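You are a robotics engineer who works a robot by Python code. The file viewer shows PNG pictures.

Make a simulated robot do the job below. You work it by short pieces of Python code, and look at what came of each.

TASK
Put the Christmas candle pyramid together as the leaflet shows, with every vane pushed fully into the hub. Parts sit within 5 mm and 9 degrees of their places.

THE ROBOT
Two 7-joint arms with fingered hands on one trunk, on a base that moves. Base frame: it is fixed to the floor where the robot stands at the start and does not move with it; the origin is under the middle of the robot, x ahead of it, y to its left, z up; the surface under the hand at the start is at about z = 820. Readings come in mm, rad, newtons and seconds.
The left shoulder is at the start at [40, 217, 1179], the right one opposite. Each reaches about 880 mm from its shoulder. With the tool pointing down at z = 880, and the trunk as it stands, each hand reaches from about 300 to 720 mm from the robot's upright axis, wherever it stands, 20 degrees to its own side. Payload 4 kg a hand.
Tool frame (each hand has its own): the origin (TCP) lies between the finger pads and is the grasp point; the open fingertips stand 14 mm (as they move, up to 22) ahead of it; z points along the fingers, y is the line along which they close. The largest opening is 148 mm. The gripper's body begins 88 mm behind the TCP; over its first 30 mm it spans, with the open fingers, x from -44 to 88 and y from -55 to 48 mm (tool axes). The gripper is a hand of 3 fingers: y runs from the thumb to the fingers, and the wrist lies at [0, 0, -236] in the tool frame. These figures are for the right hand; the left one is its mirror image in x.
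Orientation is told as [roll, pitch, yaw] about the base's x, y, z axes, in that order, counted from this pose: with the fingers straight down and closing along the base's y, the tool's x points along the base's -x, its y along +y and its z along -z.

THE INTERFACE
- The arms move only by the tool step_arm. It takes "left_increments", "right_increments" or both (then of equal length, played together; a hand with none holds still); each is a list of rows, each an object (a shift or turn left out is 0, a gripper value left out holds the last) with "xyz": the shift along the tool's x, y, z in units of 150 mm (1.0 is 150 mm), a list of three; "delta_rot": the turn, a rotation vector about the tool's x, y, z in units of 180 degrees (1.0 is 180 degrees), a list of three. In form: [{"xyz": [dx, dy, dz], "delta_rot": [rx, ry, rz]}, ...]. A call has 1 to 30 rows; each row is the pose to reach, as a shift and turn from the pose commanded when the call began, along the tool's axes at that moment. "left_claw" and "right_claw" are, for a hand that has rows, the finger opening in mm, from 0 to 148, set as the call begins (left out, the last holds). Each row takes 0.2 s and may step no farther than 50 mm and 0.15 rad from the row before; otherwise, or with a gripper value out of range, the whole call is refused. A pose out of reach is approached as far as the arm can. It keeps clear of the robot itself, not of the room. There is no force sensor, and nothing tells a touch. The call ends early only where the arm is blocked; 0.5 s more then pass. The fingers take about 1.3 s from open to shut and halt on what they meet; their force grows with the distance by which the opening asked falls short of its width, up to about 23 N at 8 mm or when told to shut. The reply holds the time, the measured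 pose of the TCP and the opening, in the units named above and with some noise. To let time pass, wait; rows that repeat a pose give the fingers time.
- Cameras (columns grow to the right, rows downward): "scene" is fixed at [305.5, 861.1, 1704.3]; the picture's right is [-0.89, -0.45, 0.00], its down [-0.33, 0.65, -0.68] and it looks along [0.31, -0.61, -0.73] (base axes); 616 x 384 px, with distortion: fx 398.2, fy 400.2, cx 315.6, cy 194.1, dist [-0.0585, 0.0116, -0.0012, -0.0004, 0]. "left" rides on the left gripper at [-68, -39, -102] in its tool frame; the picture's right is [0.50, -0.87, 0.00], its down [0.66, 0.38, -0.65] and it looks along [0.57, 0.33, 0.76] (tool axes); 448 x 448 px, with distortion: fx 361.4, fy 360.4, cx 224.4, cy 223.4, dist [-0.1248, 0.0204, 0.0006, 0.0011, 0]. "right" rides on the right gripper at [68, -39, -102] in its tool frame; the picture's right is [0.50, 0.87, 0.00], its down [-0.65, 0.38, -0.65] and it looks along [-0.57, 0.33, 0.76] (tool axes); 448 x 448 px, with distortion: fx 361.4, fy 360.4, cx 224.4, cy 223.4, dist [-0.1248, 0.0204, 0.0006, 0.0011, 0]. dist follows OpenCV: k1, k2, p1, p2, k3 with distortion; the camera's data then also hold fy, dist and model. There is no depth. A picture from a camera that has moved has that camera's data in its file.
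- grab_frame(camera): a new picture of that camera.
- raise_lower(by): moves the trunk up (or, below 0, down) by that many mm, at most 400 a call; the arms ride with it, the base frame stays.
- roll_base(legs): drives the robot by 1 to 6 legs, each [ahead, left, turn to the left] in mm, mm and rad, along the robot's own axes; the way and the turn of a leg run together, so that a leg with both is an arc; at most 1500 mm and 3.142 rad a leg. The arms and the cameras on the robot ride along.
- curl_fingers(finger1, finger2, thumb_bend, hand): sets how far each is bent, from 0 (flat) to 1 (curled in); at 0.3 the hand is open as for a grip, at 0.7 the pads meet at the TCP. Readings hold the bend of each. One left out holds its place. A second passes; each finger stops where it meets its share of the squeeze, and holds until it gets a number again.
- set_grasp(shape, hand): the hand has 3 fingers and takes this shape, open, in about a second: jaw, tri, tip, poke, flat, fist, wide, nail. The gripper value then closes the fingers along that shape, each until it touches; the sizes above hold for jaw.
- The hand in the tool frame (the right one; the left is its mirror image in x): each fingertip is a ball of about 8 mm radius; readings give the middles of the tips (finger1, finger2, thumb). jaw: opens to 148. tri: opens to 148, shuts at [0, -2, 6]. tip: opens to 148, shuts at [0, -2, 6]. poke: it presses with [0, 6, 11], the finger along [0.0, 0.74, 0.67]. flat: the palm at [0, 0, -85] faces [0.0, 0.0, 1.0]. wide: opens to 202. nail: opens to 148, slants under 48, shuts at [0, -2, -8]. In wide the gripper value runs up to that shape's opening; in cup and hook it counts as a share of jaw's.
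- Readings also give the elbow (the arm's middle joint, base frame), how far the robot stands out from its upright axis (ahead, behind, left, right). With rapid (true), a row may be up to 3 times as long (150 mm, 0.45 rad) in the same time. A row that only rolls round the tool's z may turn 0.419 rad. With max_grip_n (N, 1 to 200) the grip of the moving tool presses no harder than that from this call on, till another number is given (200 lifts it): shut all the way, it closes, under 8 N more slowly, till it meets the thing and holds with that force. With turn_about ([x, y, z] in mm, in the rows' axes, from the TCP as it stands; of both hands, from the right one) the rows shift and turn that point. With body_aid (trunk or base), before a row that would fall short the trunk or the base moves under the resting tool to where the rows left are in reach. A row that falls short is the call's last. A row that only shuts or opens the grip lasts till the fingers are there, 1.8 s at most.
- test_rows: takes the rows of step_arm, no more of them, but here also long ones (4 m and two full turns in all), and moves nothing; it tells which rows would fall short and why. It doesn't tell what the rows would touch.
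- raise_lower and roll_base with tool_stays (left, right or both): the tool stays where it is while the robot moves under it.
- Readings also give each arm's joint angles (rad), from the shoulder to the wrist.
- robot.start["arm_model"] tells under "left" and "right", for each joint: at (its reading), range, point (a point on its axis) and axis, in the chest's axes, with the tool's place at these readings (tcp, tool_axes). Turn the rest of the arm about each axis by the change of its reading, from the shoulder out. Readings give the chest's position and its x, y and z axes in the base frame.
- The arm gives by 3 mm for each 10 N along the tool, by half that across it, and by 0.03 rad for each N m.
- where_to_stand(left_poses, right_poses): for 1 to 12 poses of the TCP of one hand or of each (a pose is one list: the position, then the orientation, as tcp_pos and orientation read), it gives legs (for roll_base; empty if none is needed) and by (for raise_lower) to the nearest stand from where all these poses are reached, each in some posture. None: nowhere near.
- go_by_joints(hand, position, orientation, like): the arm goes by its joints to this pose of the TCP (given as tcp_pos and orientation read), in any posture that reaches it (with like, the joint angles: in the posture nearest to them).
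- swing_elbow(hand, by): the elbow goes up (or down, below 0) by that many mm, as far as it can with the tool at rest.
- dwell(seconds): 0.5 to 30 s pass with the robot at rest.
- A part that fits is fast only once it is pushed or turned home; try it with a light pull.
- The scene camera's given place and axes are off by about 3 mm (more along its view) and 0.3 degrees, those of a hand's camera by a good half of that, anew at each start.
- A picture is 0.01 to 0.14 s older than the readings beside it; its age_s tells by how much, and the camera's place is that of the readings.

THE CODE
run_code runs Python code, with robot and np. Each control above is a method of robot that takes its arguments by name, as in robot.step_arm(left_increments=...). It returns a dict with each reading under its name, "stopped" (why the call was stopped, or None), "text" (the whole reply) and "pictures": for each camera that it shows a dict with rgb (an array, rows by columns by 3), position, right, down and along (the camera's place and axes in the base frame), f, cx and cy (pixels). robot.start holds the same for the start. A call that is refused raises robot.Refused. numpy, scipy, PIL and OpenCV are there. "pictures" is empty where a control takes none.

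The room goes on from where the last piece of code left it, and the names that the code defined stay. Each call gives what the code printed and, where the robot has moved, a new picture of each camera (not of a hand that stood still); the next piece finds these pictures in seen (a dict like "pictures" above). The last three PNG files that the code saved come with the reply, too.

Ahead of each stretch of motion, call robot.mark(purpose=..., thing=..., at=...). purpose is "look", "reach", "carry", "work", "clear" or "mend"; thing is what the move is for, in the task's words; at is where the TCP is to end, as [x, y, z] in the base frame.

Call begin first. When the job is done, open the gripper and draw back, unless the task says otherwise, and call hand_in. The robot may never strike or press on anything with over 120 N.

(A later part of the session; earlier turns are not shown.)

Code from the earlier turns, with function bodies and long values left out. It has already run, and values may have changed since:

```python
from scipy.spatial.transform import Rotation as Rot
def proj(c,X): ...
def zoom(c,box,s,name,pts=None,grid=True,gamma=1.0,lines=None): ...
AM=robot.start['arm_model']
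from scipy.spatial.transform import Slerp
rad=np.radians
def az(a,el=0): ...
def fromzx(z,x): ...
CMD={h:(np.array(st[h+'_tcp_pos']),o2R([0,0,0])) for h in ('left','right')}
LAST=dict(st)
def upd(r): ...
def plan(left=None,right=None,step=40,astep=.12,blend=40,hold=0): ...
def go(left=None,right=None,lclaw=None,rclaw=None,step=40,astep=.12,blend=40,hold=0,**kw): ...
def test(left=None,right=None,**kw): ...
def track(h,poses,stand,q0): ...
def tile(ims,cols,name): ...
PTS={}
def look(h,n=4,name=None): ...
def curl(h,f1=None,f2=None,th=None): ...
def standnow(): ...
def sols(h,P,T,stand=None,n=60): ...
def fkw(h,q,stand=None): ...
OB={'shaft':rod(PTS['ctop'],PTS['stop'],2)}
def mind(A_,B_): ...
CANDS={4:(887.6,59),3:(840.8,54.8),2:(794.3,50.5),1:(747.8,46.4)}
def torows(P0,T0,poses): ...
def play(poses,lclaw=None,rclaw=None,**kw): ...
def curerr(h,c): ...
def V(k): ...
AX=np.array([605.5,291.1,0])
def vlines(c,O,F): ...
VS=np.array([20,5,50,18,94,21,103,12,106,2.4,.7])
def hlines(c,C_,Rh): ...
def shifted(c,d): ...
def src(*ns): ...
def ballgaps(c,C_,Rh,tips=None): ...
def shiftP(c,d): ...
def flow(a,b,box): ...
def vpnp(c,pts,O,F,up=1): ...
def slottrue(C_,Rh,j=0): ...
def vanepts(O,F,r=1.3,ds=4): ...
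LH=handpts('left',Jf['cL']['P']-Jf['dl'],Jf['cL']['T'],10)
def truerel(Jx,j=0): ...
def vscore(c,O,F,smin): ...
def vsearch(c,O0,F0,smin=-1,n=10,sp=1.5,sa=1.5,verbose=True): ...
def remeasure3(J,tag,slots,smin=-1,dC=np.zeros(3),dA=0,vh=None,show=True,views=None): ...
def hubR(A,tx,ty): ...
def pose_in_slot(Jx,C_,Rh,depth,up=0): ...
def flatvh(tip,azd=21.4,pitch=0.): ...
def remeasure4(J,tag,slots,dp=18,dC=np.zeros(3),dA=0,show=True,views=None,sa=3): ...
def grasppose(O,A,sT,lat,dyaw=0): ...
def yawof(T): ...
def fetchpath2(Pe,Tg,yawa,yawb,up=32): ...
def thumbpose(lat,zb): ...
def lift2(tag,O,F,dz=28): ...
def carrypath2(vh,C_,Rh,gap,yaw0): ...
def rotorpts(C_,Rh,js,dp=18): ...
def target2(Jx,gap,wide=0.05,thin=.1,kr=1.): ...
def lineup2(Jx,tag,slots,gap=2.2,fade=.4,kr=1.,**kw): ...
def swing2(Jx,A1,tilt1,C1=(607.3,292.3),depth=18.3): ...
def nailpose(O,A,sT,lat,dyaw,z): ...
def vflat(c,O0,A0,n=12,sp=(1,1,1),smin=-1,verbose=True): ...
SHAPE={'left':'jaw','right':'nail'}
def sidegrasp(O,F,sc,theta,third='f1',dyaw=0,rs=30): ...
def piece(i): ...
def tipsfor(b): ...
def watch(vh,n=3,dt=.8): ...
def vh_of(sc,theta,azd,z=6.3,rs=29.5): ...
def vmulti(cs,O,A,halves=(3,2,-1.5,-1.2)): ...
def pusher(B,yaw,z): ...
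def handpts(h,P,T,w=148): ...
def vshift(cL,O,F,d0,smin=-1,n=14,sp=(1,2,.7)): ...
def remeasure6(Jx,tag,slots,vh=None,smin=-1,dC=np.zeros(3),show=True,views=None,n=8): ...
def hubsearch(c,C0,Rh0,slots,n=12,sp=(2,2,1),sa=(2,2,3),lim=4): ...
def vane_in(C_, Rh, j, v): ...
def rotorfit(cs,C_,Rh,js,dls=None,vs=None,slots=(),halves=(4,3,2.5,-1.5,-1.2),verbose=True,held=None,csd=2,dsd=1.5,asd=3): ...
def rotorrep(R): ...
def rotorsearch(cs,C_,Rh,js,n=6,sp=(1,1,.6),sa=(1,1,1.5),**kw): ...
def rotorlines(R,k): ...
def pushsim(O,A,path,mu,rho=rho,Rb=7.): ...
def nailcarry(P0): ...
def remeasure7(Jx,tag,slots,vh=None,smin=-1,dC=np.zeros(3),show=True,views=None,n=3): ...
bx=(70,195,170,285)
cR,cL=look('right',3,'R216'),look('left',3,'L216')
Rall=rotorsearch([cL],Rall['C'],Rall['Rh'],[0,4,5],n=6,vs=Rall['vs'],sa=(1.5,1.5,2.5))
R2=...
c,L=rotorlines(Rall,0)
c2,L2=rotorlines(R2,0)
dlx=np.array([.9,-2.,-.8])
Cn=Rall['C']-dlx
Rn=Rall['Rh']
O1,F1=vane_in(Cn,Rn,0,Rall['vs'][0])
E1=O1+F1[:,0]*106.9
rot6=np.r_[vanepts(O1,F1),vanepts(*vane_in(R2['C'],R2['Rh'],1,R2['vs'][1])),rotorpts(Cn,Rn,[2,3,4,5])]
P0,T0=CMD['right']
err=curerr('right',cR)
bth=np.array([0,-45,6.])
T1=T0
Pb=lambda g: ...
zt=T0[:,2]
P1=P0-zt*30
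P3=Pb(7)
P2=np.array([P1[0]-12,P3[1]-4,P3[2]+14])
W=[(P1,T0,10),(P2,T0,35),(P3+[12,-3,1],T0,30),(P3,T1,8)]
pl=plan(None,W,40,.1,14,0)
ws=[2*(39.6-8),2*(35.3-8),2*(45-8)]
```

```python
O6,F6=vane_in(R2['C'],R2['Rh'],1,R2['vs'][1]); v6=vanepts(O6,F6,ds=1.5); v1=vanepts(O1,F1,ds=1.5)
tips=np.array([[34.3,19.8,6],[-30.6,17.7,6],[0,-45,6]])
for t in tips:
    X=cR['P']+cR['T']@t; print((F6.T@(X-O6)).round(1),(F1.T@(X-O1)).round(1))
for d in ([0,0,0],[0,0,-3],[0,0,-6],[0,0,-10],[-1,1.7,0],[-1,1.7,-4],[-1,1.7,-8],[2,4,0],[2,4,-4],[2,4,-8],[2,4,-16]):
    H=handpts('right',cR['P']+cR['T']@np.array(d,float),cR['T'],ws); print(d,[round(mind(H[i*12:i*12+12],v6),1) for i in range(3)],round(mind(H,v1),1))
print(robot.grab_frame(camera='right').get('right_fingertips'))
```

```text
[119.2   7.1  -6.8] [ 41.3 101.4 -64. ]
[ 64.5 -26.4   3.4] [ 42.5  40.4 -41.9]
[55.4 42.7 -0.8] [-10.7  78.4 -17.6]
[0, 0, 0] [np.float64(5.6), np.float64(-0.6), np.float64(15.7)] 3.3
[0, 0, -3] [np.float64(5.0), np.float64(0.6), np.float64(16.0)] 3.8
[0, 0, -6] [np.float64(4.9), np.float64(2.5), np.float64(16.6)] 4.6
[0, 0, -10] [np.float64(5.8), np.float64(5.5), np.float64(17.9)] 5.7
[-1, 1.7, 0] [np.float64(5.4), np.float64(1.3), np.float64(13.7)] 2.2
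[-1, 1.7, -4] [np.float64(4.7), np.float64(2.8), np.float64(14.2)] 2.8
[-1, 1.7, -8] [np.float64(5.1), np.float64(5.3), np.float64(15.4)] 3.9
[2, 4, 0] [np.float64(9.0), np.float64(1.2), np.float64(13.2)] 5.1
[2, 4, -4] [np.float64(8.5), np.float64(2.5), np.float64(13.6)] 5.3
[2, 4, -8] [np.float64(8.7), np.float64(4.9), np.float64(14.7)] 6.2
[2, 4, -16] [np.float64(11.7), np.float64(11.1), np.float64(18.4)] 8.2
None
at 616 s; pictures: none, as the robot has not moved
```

```python
Pa=P0+T0@[3,6,-12.]; P1=P0+T0@[6,8,-32.]; P2=np.array([P1[0]-14,P3[1]-4,P3[2]+14])
W=[(Pa,T0,7),(P1,T0,16),(P2,T0,35),(P3+[12,-3,1],T0,30),(P3,T1,8)]
pl=plan(None,W,40,.1,14,0)
print([round(mind(handpts('right',P_,T_,ws),rot6),1) for P_,T_ in pl['right']])
robot.mark(purpose='reach',thing='vane',at=P3.tolist())
play(pl,max_grip_n=15)
cR,cL=look('right',3,'R217'),look('left',3,'L217')
print(LAST['right_fingertips'],LAST['right_bend'])
Rall=rotorsearch([cL],Rall['C'],Rall['Rh'],[0,4,5],n=6,vs=Rall['vs'],sa=(1.5,1.5,2.5))
c,L=rotorlines(Rall,0); cRs=shifted(cR,dlx); L2=hlines(cRs,Rall['C'],Rall['Rh'])+vlines(cRs,*vane_in(Rall['C'],Rall['Rh'],0,Rall['vs'][0]))
tile([zoom(c,(0,0,448,448),2,None,lines=L,grid=False),zoom(cR,(0,0,448,448),2,None,grid=False,lines=L2)],2,'a.png')
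```

```text
[np.float64(0.2), np.float64(3.8), np.float64(8.3), np.float64(13.0), np.float64(18.0), np.float64(36.4), np.float64(42.8), np.float64(36.6), np.float64(16.7), np.float64(8.5), np.float64(6.7), np.float64(6.4)]
[[33.9, 20.5, 6.2], [-30.9, 16.7, 6.1], [-0.8, -44.9, 6.3]] [0.53, 0.55, 0.5]
score 184.2 hub [ 610.3  289.7 1046. ] az 269.1 tilt [ 1.9 -0.6] dl [] [(0, None, 59), (0, 0, 62), (0, 4, 45), (0, 5, 38)]
  slot 0 [16.6 -0.3 -0.1 -0.9 -2.4 -0.5] depth sd 0.26
  slot 4 [18.4  0.  -0.   0.7 -2.6  0.4] depth sd 0.3
  slot 5 [18.3 -0.1 -0.1  0.1 -2.7  0.1] depth sd 0.2
at 619 s; pictures: scene, right, a.png
```

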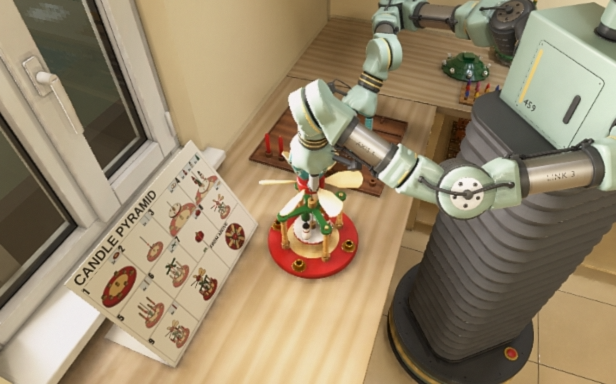

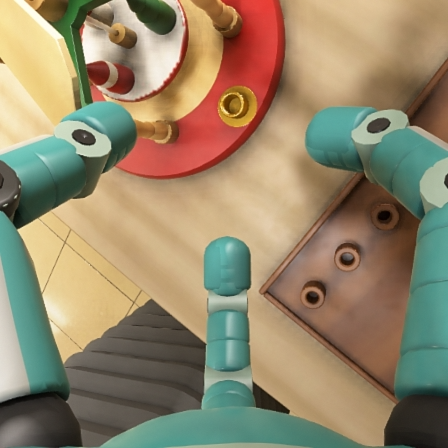

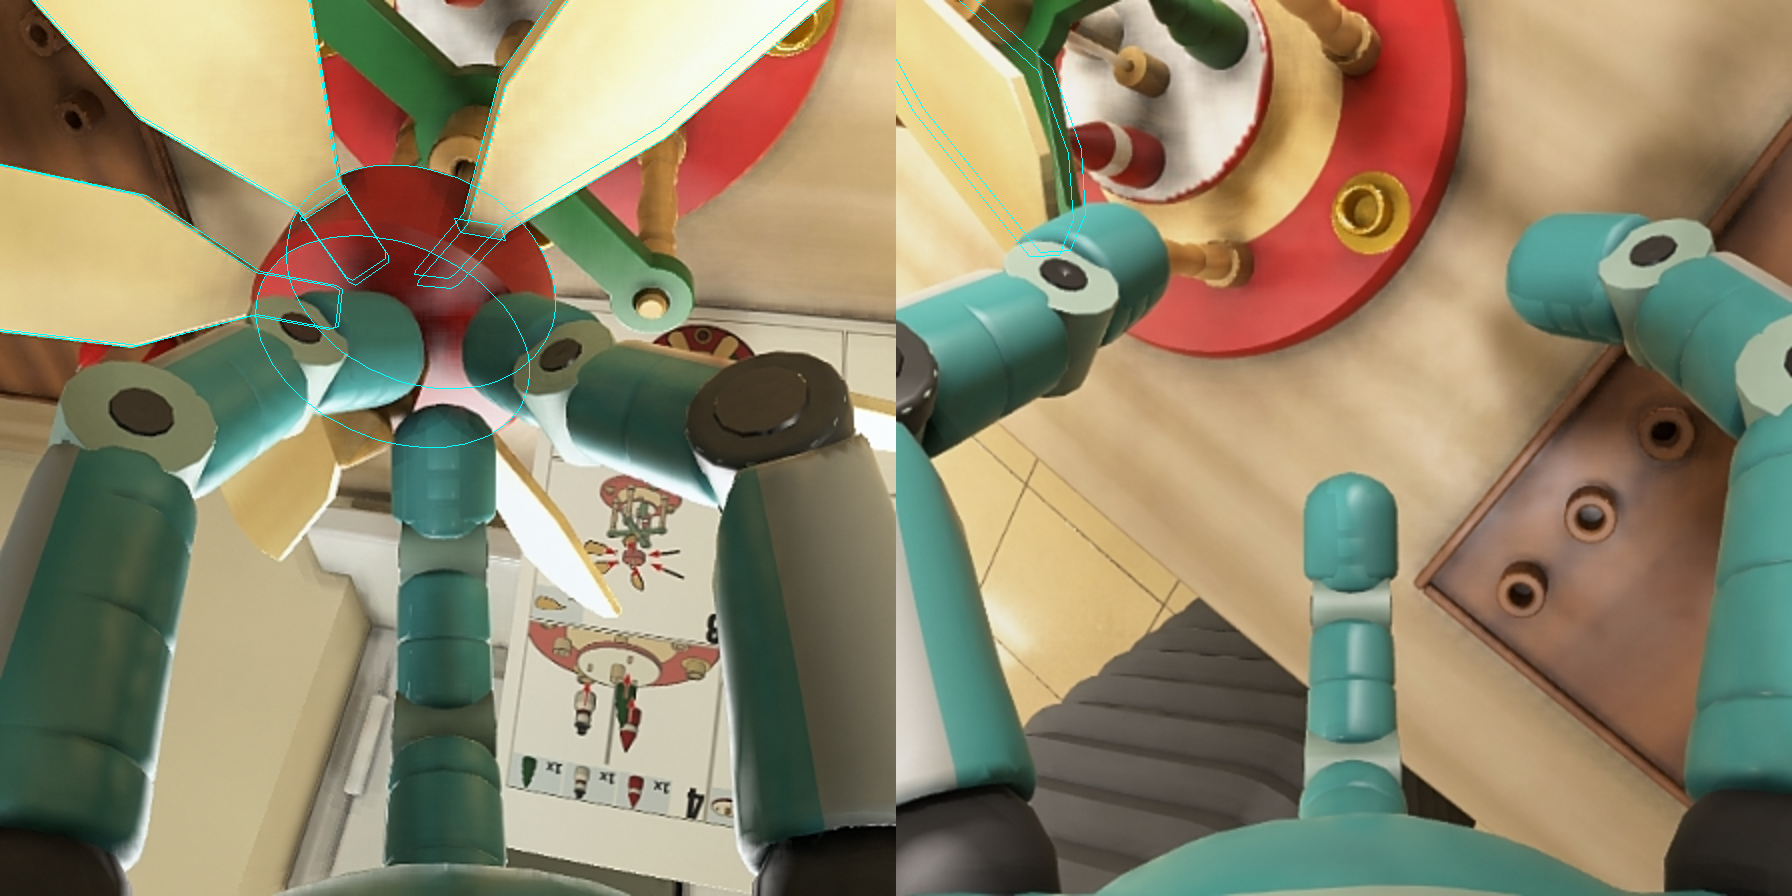

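```python
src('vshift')
O1,F1=vane_in(Rall['C'],Rall['Rh'],0,Rall['vs'][0])
dd=vshift(cR,O1,F1,-dlx,60); print(dd)
E1=O1+dd+F1[:,0]*106.9; B=cR['P']+cR['T']@[0,-45,6.]; print('end',E1.round(1),'ball',B.round(1),'ball-end',(B-E1).round(1),'err',curerr('right',cR).round(1))
tile([zoom(cR,(0,0,150,180),6,None,gamma=.9),zoom(cR,(0,0,150,180),6,None,lines=vlines(cR,O1+dd,F1),pts=[proj(cR,B)])],2,'a.png')
```

```text
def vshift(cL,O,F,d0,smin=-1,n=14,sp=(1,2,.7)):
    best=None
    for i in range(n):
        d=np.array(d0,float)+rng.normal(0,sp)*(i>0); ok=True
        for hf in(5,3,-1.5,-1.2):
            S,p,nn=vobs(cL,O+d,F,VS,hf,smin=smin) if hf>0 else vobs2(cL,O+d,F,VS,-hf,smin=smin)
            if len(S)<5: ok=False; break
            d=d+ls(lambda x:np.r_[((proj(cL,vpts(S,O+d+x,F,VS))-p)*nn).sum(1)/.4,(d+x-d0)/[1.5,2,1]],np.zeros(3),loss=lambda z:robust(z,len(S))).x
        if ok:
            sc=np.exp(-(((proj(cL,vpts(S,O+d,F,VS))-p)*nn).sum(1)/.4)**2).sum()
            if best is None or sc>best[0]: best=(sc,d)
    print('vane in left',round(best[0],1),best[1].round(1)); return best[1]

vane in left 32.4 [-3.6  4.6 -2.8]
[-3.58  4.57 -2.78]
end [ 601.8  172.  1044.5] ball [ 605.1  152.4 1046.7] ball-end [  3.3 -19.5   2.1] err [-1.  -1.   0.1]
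at 619 s; pictures: a.png
```

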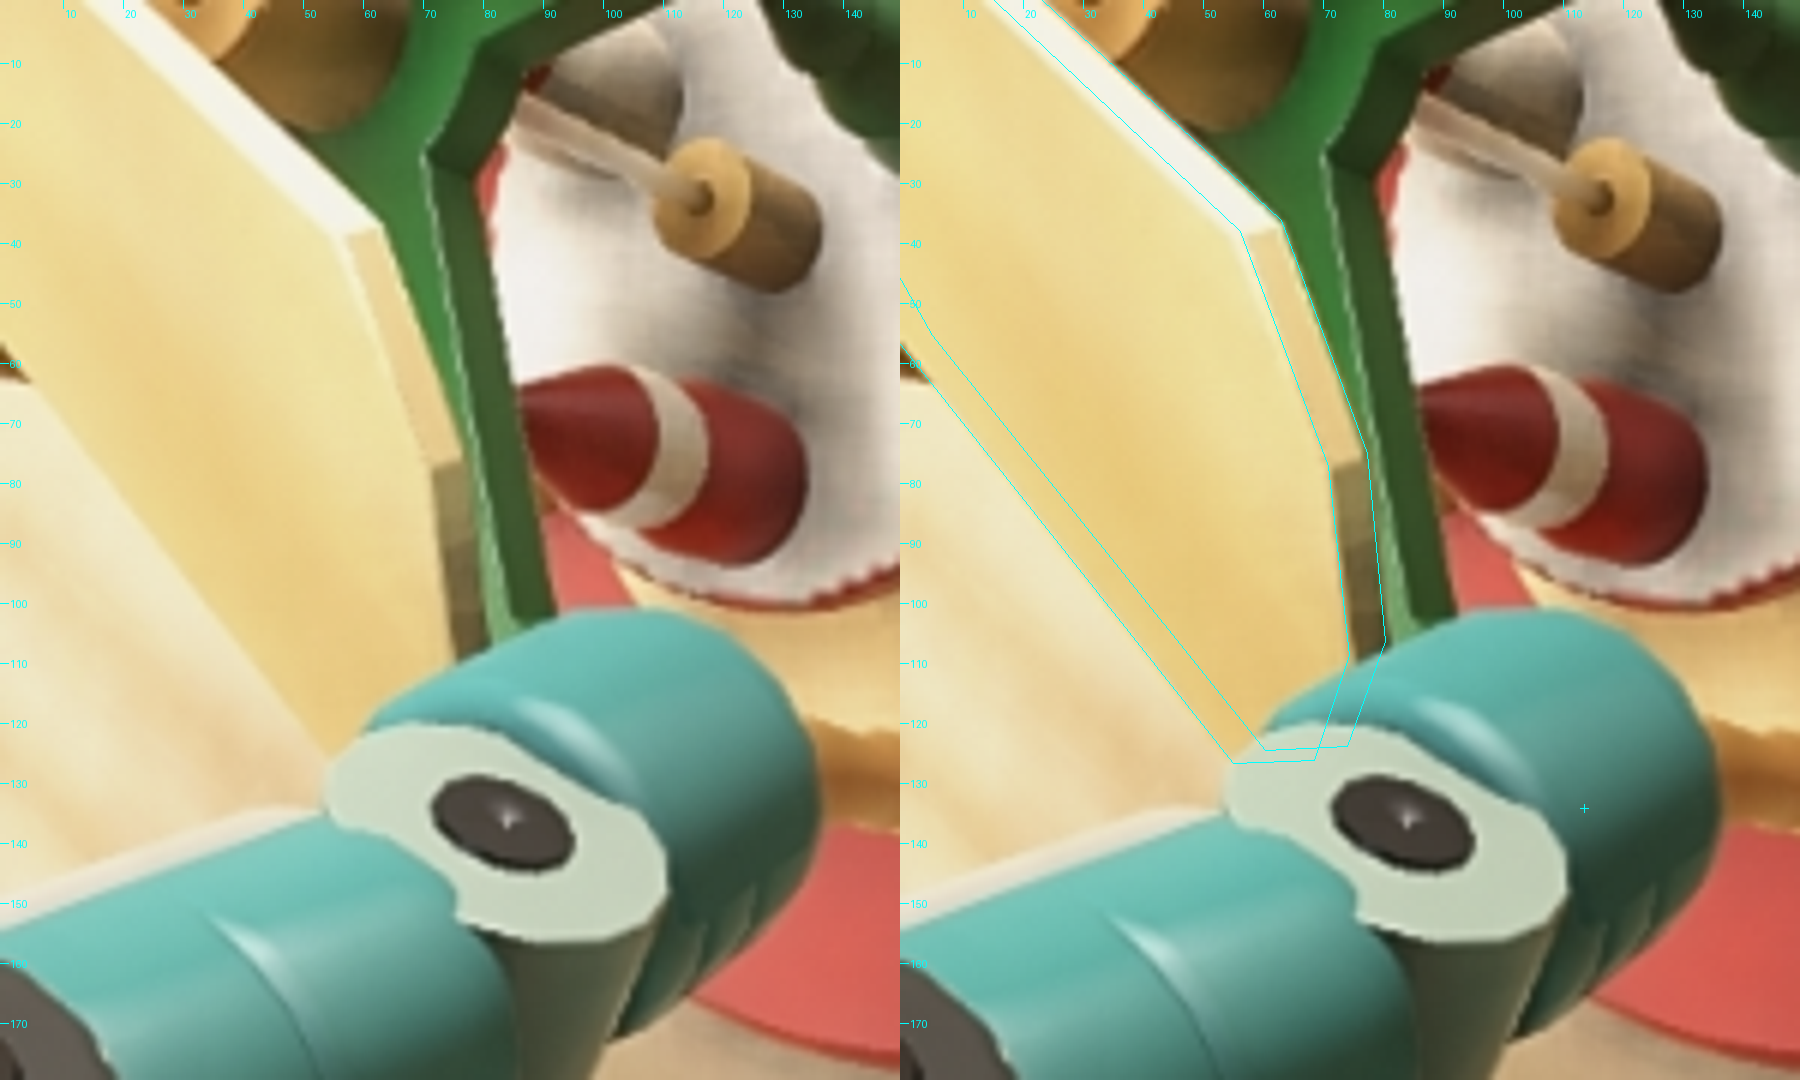

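```python
P0,T0=CMD['right']; u=-F1[:,0]
W=[(P0+[-2.2,0,-3]+u*7.5,T0,4),(P0+[-2.2,0,-3]+u*16,T0,1.6)]
robot.mark(purpose='work',thing='vane',at=W[-1][0].tolist())
go(right=W,blend=1)
cR,cL=look('right',3,'R218'),look('left',3,'L218')
print(LAST['right_fingertips'],LAST['right_bend'])
vs_={**Rall['vs'],0:np.array([17.5,0,0,0,-2.6,0])}
Rall=rotorsearch([cL],Rall['C']+[0,1,0],Rall['Rh'],[0,4,5],n=8,vs=vs_,sa=(1.5,1.5,2.5))
c,L=rotorlines(Rall,0); print(ballgaps(cL,Rall['C'],Rall['Rh']))
tile([zoom(c,(0,0,448,448),2,None,lines=L,grid=False),zoom(cR,(0,0,224,224),4,None,grid=False)],2,'a.png')
```

```text
[[33.9, 20.5, 6.2], [-30.9, 16.7, 6.1], [-0.8, -44.9, 6.3]] [0.53, 0.55, 0.5]
score 169.5 hub [ 609.4  294.8 1044.6] az 268.8 tilt [ 1.9 -2. ] dl [] [(0, None, 56), (0, 0, 68), (0, 4, 42), (0, 5, 38)]
  slot 0 [18.4  0.1  0.2  1.2 -3.4  0.9] depth sd 0.25
  slot 4 [18.1 -0.4  0.1  3.5 -2.8  0.7] depth sd 0.34
  slot 5 [18.3  0.  -0.1  0.6 -2.6  0.4] depth sd 0.2
[(177, np.float64(30.2), np.float64(0.8)), (82, np.float64(29.0), np.float64(-0.6)), (125, np.float64(23.8), np.float64(11.5))]
at 621 s; pictures: scene, right, a.png
```

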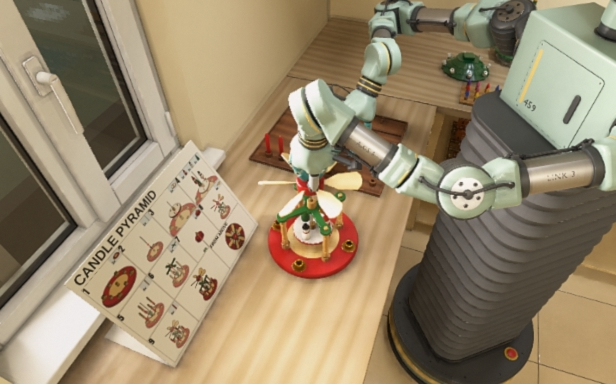

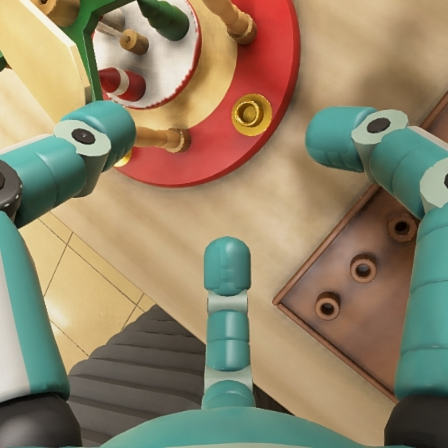

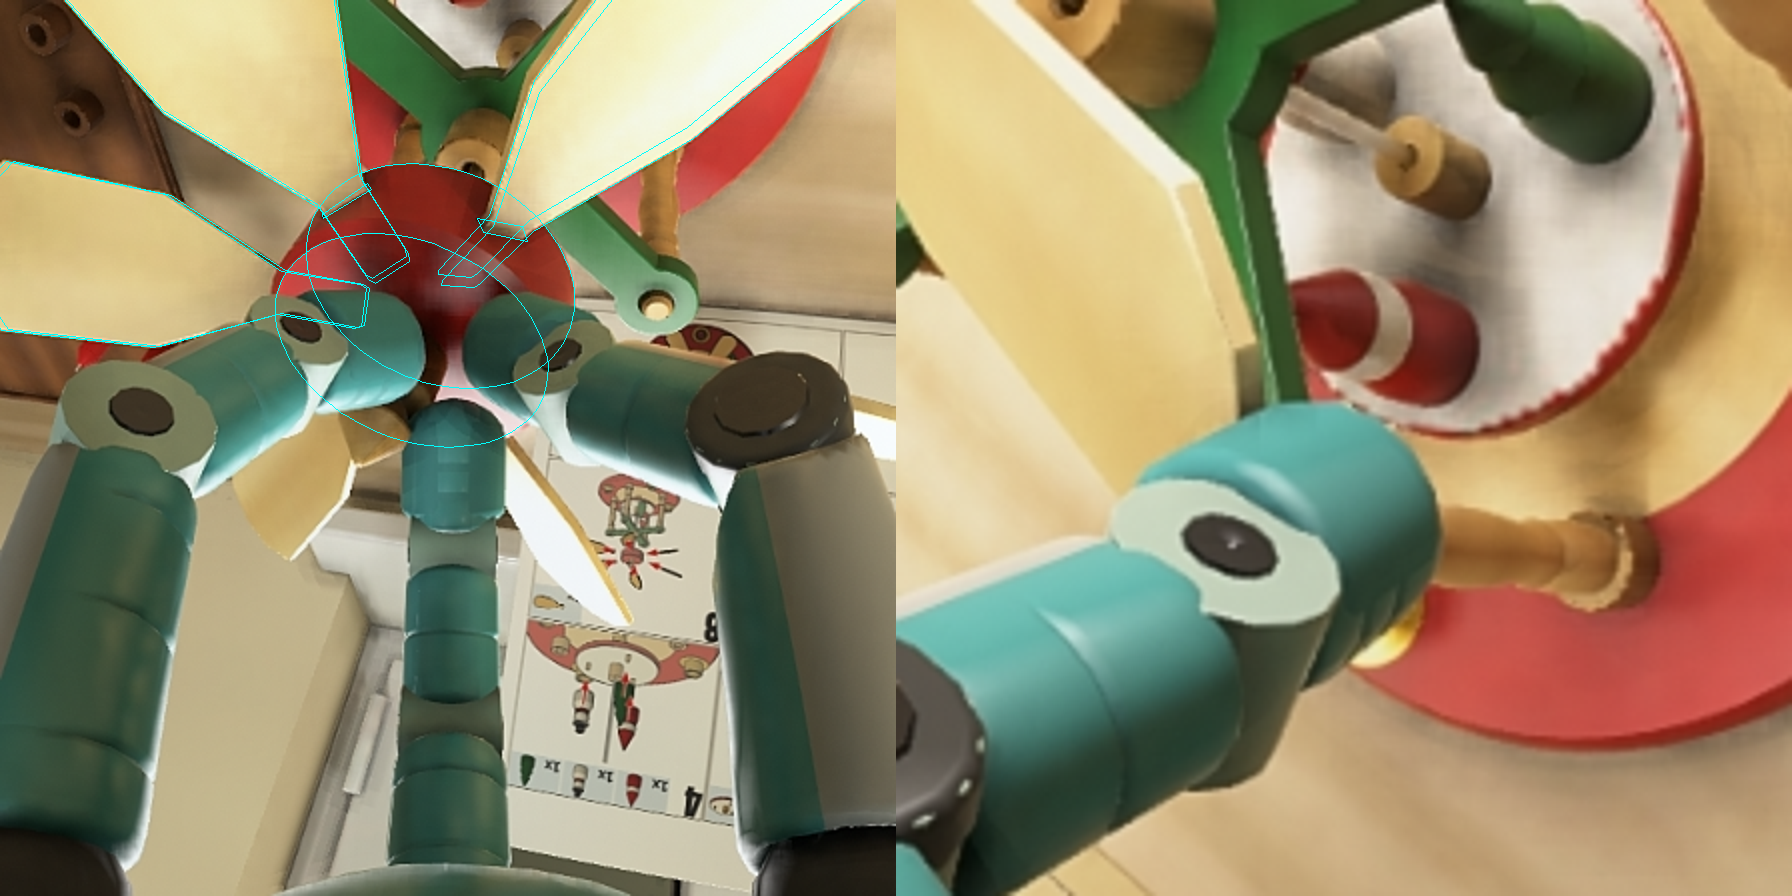

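```python
def side(h,hd,tilt=18,up=0):
    z=az(hd)*np.cos(rad(tilt))-np.array([0,0,np.sin(rad(tilt))]); B=fromzx(z,[0,0,1])
    a=up if h=='right' else 180-up
    return B@Rot.from_rotvec([0,0,-rad(a)]).as_matrix()
HOLD={k:np.array(PTS['cs_'+k][:2]) if not isinstance(PTS['cs_'+k],dict) else None for k in 'abcd'}; print(HOLD, CANDS)
def margin(h,q):
    lo,hi=np.array(AM[h]['range']).T; m=np.minimum(q-lo,hi-q); m[3]=min(q[3]-.25,hi[3]-q[3]); return m.min()
st0=standnow(); import time
t0=time.time()
def best(h,P,T,st,n=10):
    S=sols(h,P,T,st,n); o={}
    for q in S:
        k=int(q[5]>0); m=margin(h,q)
        if k not in o or m>o[k][0]: o[k]=(m,q)
    return o
for dz in(-100,):
  st=(*st0[:3],st0[3]+dz)
  for h,name,xy,hds in(('right','c1',CANDS[1],(0,30,60,90)),('right','c4',CANDS[4],(0,30,60,90)),('right','a',HOLD['a'],(60,90)),('right','c',HOLD['c'],(30,60)),('right','b',HOLD['b'],(105,120,140)),('right','d',HOLD['d'],(0,-30)),('left','c1',CANDS[1],(-30,0)),('left','c2',CANDS[2],(-30,0)),('left','d',HOLD['d'],(0,-30,-60)),('left','c',HOLD['c'],(0,-30))):
    for up in(0,300):
        print(dz,h,name,up,[(hd,{k:round(v[0],2) for k,v in best(h,np.r_[xy[:2],900],side(h,hd,18,up),st).items()}) for hd in hds])
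print(time.time()-t0)
```

```text
{'a': array([617.5 , 191.83]), 'b': array([704.7 , 303.08]), 'c': array([506.24, 279.03]), 'd': array([593.44, 390.28])} {4: (887.6, 59), 3: (840.8, 54.8), 2: (794.3, 50.5), 1: (747.8, 46.4)}
-100 right c1 0 [(0, {0: np.float64(0.27), 1: np.float64(0.39)}), (30, {0: np.float64(0.05), 1: np.float64(0.05)}), (60, {1: np.float64(0.2), 0: np.float64(0.52)}), (90, {1: np.float64(0.47), 0: np.float64(0.08)})]
-100 right c1 300 [(0, {1: np.float64(0.39), 0: np.float64(0.39)}), (30, {1: np.float64(0.3), 0: np.float64(0.3)}), (60, {1: np.float64(0.52), 0: np.float64(0.52)}), (90, {1: np.float64(0.08), 0: np.float64(0.19)})]
-100 right c4 0 [(0, {1: np.float64(0.51), 0: np.float64(0.22)}), (30, {1: np.float64(0.17), 0: np.float64(0.27)}), (60, {1: np.float64(1.08), 0: np.float64(0.03)}), (90, {0: np.float64(0.37), 1: np.float64(0.38)})]
-100 right c4 300 [(0, {0: np.float64(0.15), 1: np.float64(0.55)}), (30, {1: np.float64(0.32), 0: np.float64(0.77)}), (60, {1: np.float64(1.08), 0: np.float64(0.86)}), (90, {0: np.float64(0.38), 1: np.float64(0.37)})]
-100 right a 0 [(60, {0: np.float64(0.26), 1: np.float64(0.03)}), (90, {0: np.float64(0.53), 1: np.float64(0.53)})]
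-100 right a 300 [(60, {1: np.float64(0.26), 0: np.float64(0.09)}), (90, {1: np.float64(0.53)})]
-100 right c 0 [(30, {1: np.float64(0.44), 0: np.float64(0.03)}), (60, {0: np.float64(0.03), 1: np.float64(0.26)})]
-100 right c 300 [(30, {0: np.float64(0.35), 1: np.float64(0.27)}), (60, {0: np.float64(0.26), 1: np.float64(0.26)})]
-100 right b 0 [(105, {0: np.float64(0.31), 1: np.float64(0.03)}), (120, {0: np.float64(0.38), 1: np.float64(0.32)}), (140, {})]
-100 right b 300 [(105, {0: np.float64(0.35), 1: np.float64(0.89)}), (120, {1: np.float64(0.44), 0: np.float64(0.19)}), (140, {})]
-100 right d 0 [(0, {1: np.float64(0.25), 0: np.float64(0.23)}), (-30, {})]
-100 right d 300 [(0, {1: np.float64(0.03)}), (-30, {})]
-100 left c1 0 [(-30, {0: np.float64(0.06), 1: np.float64(0.05)}), (0, {})]
-100 left c1 300 [(-30, {0: np.float64(0.05), 1: np.float64(0.05)}), (0, {})]
-100 left c2 0 [(-30, {}), (0, {})]
-100 left c2 300 [(-30, {}), (0, {})]
-100 left d 0 [(0, {0: np.float64(0.53), 1: np.float64(0.05)}), (-30, {1: np.float64(0.54), 0: np.float64(0.23)}), (-60, {})]
-100 left d 300 [(0, {0: np.float64(0.07), 1: np.float64(0.09)}), (-30, {1: np.float64(0.73), 0: np.float64(0.64)}), (-60, {})]
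-100 left c 0 [(0, {0: np.float64(0.08)}), (-30, {0: np.float64(0.76), 1: np.float64(0.71)})]
-100 left c 300 [(0, {0: np.float64(0.46)}), (-30, {1: np.float64(0.76)})]
22.220096588134766
at 621 s; pictures: none, as the robot has not moved
```

```python
def asif(P,T,turn=0,dz=0,sh=(0,0)):
    b=np.r_[LAST['robot x, y, heading'][:2],0]; R_=Rot.from_rotvec([0,0,-turn]).as_matrix()
    return R_@(np.array(P)-b-[sh[0],sh[1],dz])+b,R_@T
def trows(h,poses,**kw):
    ps=[asif(P,T,**kw) for P,T in poses]
    try: r=robot.test_rows(**{h+'_increments':torows(*CMD[h],ps)})
    except robot.Refused as e: return 'REF '+str(e)[:200]
    return r['text'].split('\nright fingertips')[0].split('\nleft fingertips')[0][:330]
def sp(xy,z,hd,back=0,tilt=18,h='right',up=0):
    T=side(h,hd,tilt,up); return np.r_[np.array(xy[:2])-az(hd)[:2]*back,z],T
for turn,dz in((0,0),(0,-100),(.3,-100)):
  for nm,hp,hq in(('c',20,35),('c',45,45),('a',60,75),('b',60,128),('d',20,-5)):
    k={'c':1,'a':2,'b':3,'d':4}[nm]
    ps=[sp(CANDS[k],930,hp,70),sp(CANDS[k],895,hp),sp(CANDS[k],950,hp)]+([sp((450,130),960,30),sp((440,300),960,10)] if nm=='d' else [sp((780,170),960,100)] if nm=='b' else [])+[sp(HOLD[nm],940,hq,60),sp(HOLD[nm],905,hq)]
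    print(turn,dz,nm,hp,hq,trows('right',ps,turn=turn,dz=dz))
```

```text
0 0 c 20 35 every row is in reach
0 0 c 45 45 every row is in reach
0 0 a 60 75 every row is in reach
0 0 b 60 128 right hand would fall short: row 5, 6 (row 5: the arm is stretched; short by 39.0 mm and 0.192 rad; the last pose is in reach with the trunk moved by -150.0 mm; with body_aid the robot looks for a place from which the rows are in reach)
0 0 d 20 -5 right hand would fall short: row 6, 7 (row 6: the arm would meet the robot's body; short by 35.0 mm and 0.07 rad; the last pose is in reach with the trunk moved by -150.0 mm; with body_aid the robot looks for a place from which the rows are in reach)
0 -100 c 20 35 right hand would fall short: row 1 (row 1: joint 4 at its end (1 is at the shoulder); short by 73.0 mm and 0.611 rad; another posture of the arm reaches the last pose; with body_aid the robot looks for a place from which the rows are in reach)
0 -100 c 45 45 right hand would fall short: row 4 (row 4: joint 4 at its end (1 is at the shoulder); short by 181.0 mm and 0.0 rad; another posture of the arm reaches the last pose; with body_aid the robot looks for a place from which the rows are in reach)
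0 -100 a 60 75 every row is in reach
0 -100 b 60 128 right hand would fall short: row 5 (row 5: the arm is stretched; short by 5.0 mm and 0.017 rad; the last pose is in reach with the trunk moved by -50.0 mm; with body_aid the robot looks for a place from which the rows are in reach)
0 -100 d 20 -5 right hand would fall short: row 4, 5, 6, 7 (row 4: joint 4 at its end (1 is at the shoulder); short by 204.0 mm and 0.087 rad; another posture of the arm reaches the last pose; with body_aid the robot looks for a place from which the rows are in reach)
0.3 -100 c 20 35 right hand would fall short: row 1, 2, 3, 4, 5 (row 1: joint 4 at its end (1 is at the shoulder); short by 220.0 mm and 0.89 rad; another posture of the arm reaches the last pose; with body_aid the robot looks for a place from which the rows are in reach)
0.3 -100 c 45 45 right hand would fall short: row 1, 2, 3, 4, 5 (row 1: joint 4 at its end (1 is at the shoulder); short by 240.0 mm and 0.82 rad; another posture of the arm reaches the last pose; with body_aid the robot looks for a place from which the rows are in reach)
0.3 -100 a 60 75 every row is in reach
0.3 -100 b 60 128 every row is in reach
0.3 -100 d 20 -5 right hand would fall short: row 4, 5, 6 (row 4: joint 4 at its end (1 is at the shoulder); short by 280.0 mm and 0.122 rad; another posture of the arm reaches the last pose; with body_aid the robot looks for a place from which the rows are in reach)
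at 621 s; pictures: scene
```

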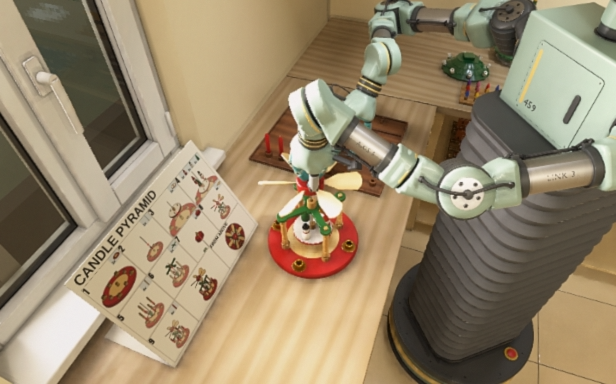

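```python
PL,TL=CMD['left']; print(PL.round(1),TL.round(2),yawof(TL))
for turn,dz in((0,0),(0,-150),(-.2,0),(-.2,-120),(-.4,0),(-.4,-120)):
  for hp,hq in((-35,-20),(-20,-20)):
    l=lambda xy,z,hd,b=0:sp(xy,z,hd,b,h='left')
    ps=[(PL+[-20,30,70],TL),l((500,300),1180,-20),l((560,80),1020,hp),l(CANDS[1],930,hp,70),l(CANDS[1],895,hp),l(CANDS[1],950,hp),l((560,70),980,hp),l((430,250),980,-25),l((450,420),960,hq),l(HOLD['d'],940,hq,60),l(HOLD['d'],905,hq)]
    print(turn,dz,hp,hq,trows('left',ps,turn=turn,dz=dz))
```

```text
[ 596.6  309.5 1077.1] [[ 0.85  0.51  0.16]
 [ 0.53 -0.82 -0.23]
 [ 0.01  0.28 -0.96]] -148.1206639647587
0 0 -35 -20 left hand would fall short: row 5, 6 (row 5: joint 2 at its end (1 is at the shoulder); short by 38.0 mm and 0.0 rad; another posture of the arm reaches the last pose; with body_aid the robot looks for a place from which the rows are in reach)
0 0 -20 -20 left hand would fall short: row 5, 6, 7 (row 5: the arm would meet the robot's body; short by 28.0 mm and 0.0 rad; another posture of the arm reaches the last pose; with body_aid the robot looks for a place from which the rows are in reach)
0 -150 -35 -20 left hand would fall short: row 5, 6 (row 5: the arm would meet the robot's body; short by 38.0 mm and 0.0 rad; another posture of the arm reaches the last pose; with body_aid the robot looks for a place from which the rows are in reach)
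0 -150 -20 -20 left hand would fall short: row 4, 5, 6, 7 (row 4: the arm would meet the other arm; short by 60.0 mm and 0.0 rad; another posture of the arm reaches the last pose; with body_aid the robot looks for a place from which the rows are in reach)
-0.2 0 -35 -20 every row is in reach
-0.2 0 -20 -20 every row is in reach
-0.2 -120 -35 -20 every row is in reach
-0.2 -120 -20 -20 every row is in reach
-0.4 0 -35 -20 every row is in reach
-0.4 0 -20 -20 every row is in reach
-0.4 -120 -35 -20 left hand would fall short: row 8 (row 8: joint 4 at its end (1 is at the shoulder); short by 92.0 mm and 0.07 rad; another posture of the arm reaches the last pose; with body_aid the robot looks for a place from which the rows are in reach)
-0.4 -120 -20 -20 left hand would fall short: row 3, 8, 9 (row 3: joint 4 at its end (1 is at the shoulder); short by 175.0 mm and 0.0 rad; another posture of the arm reaches the last pose; with body_aid the robot looks for a place from which the rows are in reach)
at 621 s; pictures: scene
```

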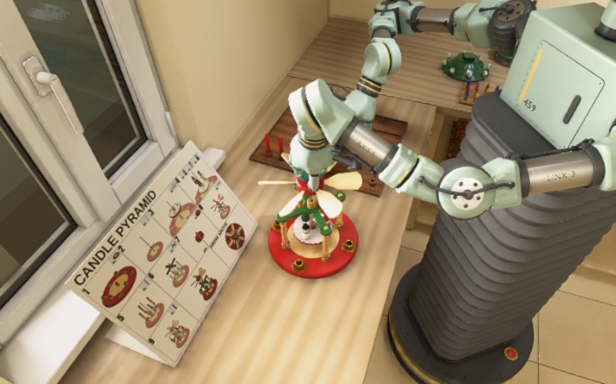

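```python
Cn=Rall['C']-dlx; ROT=rotorpts(np.array([609.,291.5,1046.]),hubR(269,1.8,-.6),range(6))
P0,T0=CMD['right']; Pp,Tp=sp(CANDS[1],945,40,62)
sl=Slerp([0,1],Rot.from_matrix([T0,Tp]))
W=[(P0-u*7,T0,2.5),(P0-u*30+[4,0,0],T0,12),(np.array([655,40,1000.]),sl(.5).as_matrix(),35),(Pp,Tp,30)]
pl=plan(None,W,40,.12,20,0); cands=np.concatenate([OB['cand%d'%i] for i in range(1,5)])
print([(round(mind(handpts('right',P_,T_,ws),ROT)),round(mind(handpts('right',P_,T_,ws),cands))) for P_,T_ in pl['right']])
H=handpts('right',Pp,Tp,148); print('open at the end: lowest',(H[:,2]-H[:,3]).min(),mind(H,cands),mind(H,ROT))
test(right=W,blend=20)
tr=track('right',pl['right'],standnow(),LAST['right_joint angles']); print(tr[-1][0].round(2),fkw('right',tr[-1][0])[2].round(0))
```

```text
[(-8, 138), (-6, 138), (-3, 137), (2, 135), (13, 132), (24, 127), (35, 118), (48, 110), (62, 104), (76, 99), (90, 92), (104, 80), (119, 68), (136, 59), (152, 54), (158, 53)]
open at the end: lowest 867.107491542951 73.37332156482599 136.33426200222254
16 rows: every row is in reach
right fingertips at the last pose, as now bent (base frame): [[725.0, 2.0, 975.0], [708.0, -9.0, 913.0], [675.0, 45.0, 943.0]]
[ 0.32  1.3  -1.3   2.17 -0.43 -1.27 -2.33] [ 577. -359. 1181.]
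at 621 s; pictures: scene
```

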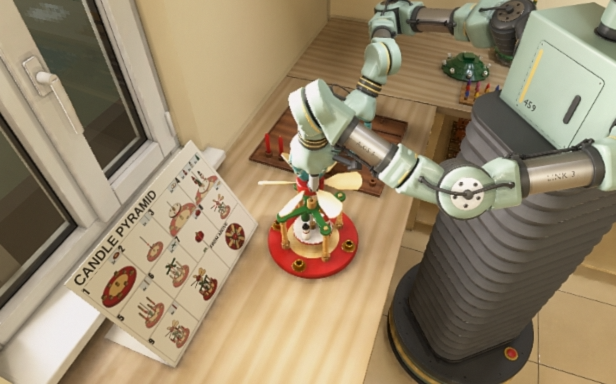

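```python
Pp,Tp=sp(CANDS[1],933,40,62); W[-1]=(Pp,Tp,30)
robot.mark(purpose='reach',thing='candle',at=Pp.tolist())
go(right=W,blend=20)
r=upd(robot.set_grasp(shape='jaw',hand='right')); SHAPE['right']='jaw'
cR,cL=look('right',4,'R219'),look('left',3,'L219')
print(LAST['right_fingertips'],LAST['right_elbow'],LAST['right_joint angles'],curerr('right',cR).round(1))
Rall=rotorsearch([cL],Rall['C']+[0,-3,1],hubR(269,1.8,-1),[0,4,5],n=8,vs=Rall['vs'],sp=(1,2,.6),sa=(1.5,1.5,2.5))
c,L=rotorlines(Rall,0); print(ballgaps(cL,Rall['C'],Rall['Rh']))
tile([zoom(c,(0,0,448,448),2,None,lines=L,grid=False),zoom(cR,(0,0,448,448),2,None,grid=True)],2,'a.png')
```

```text
[[70.7, 41.5, 5.4], [-69.6, 39.6, 6.6], [-0.2, -79.5, 7.3]] [571.8, -357.6, 1175.7] [0.304, 1.29, -1.299, 2.147, -0.461, -1.272, -2.318] [-0.8  0.6  0.1]
score 173.2 hub [ 607.9  287.3 1045.6] az 268.7 tilt [ 1.6 -1.6] dl [] [(0, None, 62), (0, 0, 60), (0, 4, 42), (0, 5, 37)]
  slot 0 [18.8 -0.2 -0.1 -0.8 -2.5  0. ] depth sd 0.25
  slot 4 [19.1  0.1  0.   3.9 -2.4 -1.2] depth sd 0.32
  slot 5 [18.3 -0.1 -0.1  0.3 -2.6  0.2] depth sd 0.2
[(158, np.float64(29.2), np.float64(1.5)), (82, np.float64(29.3), np.float64(2.0)), (119, np.float64(23.0), np.float64(15.7))]
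at 626 s; pictures: scene, right, a.png
```

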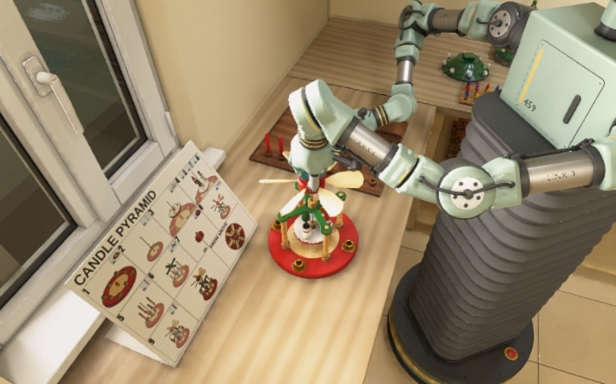

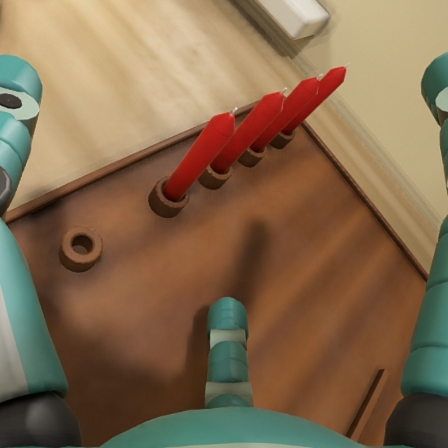

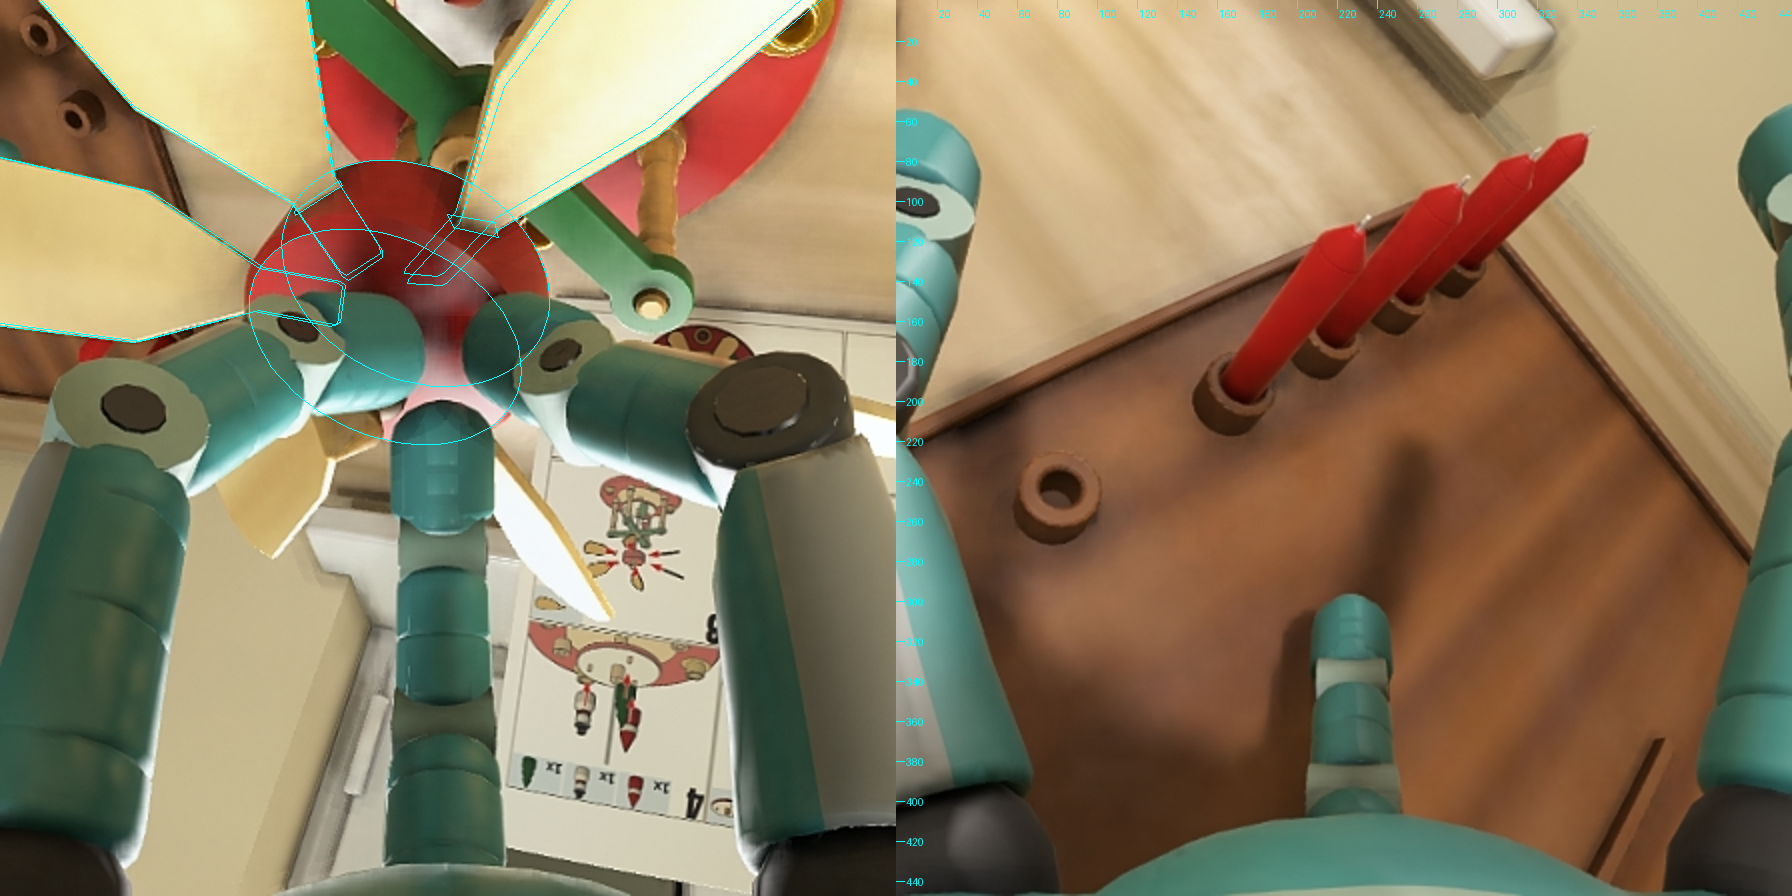

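```python
print({k:np.round(v,1) for k,v in PTS.items() if k[:2] in('ps','cs')})
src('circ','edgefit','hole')
def ring(c,C_,r,n=48): return proj(c,np.array([np.array(C_)+az(a)*r for a in np.linspace(0,360,n+1)]))
cs_=shifted(cL,-dlx)
L=[ring(cs_,[*AX[:2],839.7],120,120)]+[ring(cs_,[*HOLD[k],853],7.2) for k in 'abcd']
for k in 'abcd':
    p=PTS['ps_'+k][:2]; L+=[proj(cs_,np.array([[*p,845],[*p,966]])),ring(cs_,[*p,963],11),ring(cs_,[*p,966],3.5)]
L+=[ring(cs_,[*AX[:2],982],12),proj(cs_,np.array([[*AX[:2],850],[*AX[:2],1040]]))]
tile([zoom(cL,(150,0,448,200),6,None),zoom(cL,(150,0,448,200),6,None,lines=L)],1,'a.png')
```

```text
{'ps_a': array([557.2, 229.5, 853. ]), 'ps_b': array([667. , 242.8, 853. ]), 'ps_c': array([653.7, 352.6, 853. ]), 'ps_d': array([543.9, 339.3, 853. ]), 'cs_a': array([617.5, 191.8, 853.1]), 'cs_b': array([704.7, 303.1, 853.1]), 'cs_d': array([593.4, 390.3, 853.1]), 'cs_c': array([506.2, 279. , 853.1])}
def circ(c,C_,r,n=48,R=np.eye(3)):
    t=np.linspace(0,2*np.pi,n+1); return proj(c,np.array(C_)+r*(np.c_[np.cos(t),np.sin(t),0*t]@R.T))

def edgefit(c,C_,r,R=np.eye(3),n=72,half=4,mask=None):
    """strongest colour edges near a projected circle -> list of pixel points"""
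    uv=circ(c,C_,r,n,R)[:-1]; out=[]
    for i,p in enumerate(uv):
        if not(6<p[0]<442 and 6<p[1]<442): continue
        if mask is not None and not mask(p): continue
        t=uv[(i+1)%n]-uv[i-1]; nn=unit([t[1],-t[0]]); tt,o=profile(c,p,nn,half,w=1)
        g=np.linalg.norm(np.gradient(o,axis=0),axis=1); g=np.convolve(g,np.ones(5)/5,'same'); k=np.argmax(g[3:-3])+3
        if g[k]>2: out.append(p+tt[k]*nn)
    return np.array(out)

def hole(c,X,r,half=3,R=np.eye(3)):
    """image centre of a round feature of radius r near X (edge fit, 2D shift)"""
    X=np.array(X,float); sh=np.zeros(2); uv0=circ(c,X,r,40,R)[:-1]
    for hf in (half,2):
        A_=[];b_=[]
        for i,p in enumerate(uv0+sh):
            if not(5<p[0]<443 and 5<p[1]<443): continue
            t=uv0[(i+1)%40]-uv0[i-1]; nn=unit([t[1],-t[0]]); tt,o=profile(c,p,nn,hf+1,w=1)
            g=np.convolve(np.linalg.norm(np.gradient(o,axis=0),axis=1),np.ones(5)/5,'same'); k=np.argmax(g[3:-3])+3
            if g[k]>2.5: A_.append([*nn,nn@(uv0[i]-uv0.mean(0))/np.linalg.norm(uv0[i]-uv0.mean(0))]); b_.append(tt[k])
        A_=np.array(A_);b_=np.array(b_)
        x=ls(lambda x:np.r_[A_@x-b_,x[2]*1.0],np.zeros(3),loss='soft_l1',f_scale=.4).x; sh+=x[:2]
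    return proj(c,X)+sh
at 626 s; pictures: none, as the robot has not moved
```

```python
tile([zoom(cL,(150,0,448,200),4,None),zoom(cL,(150,0,448,200),4,None,lines=L)],1,'a.png')
```

```text
at 626 s; pictures: a.png
```

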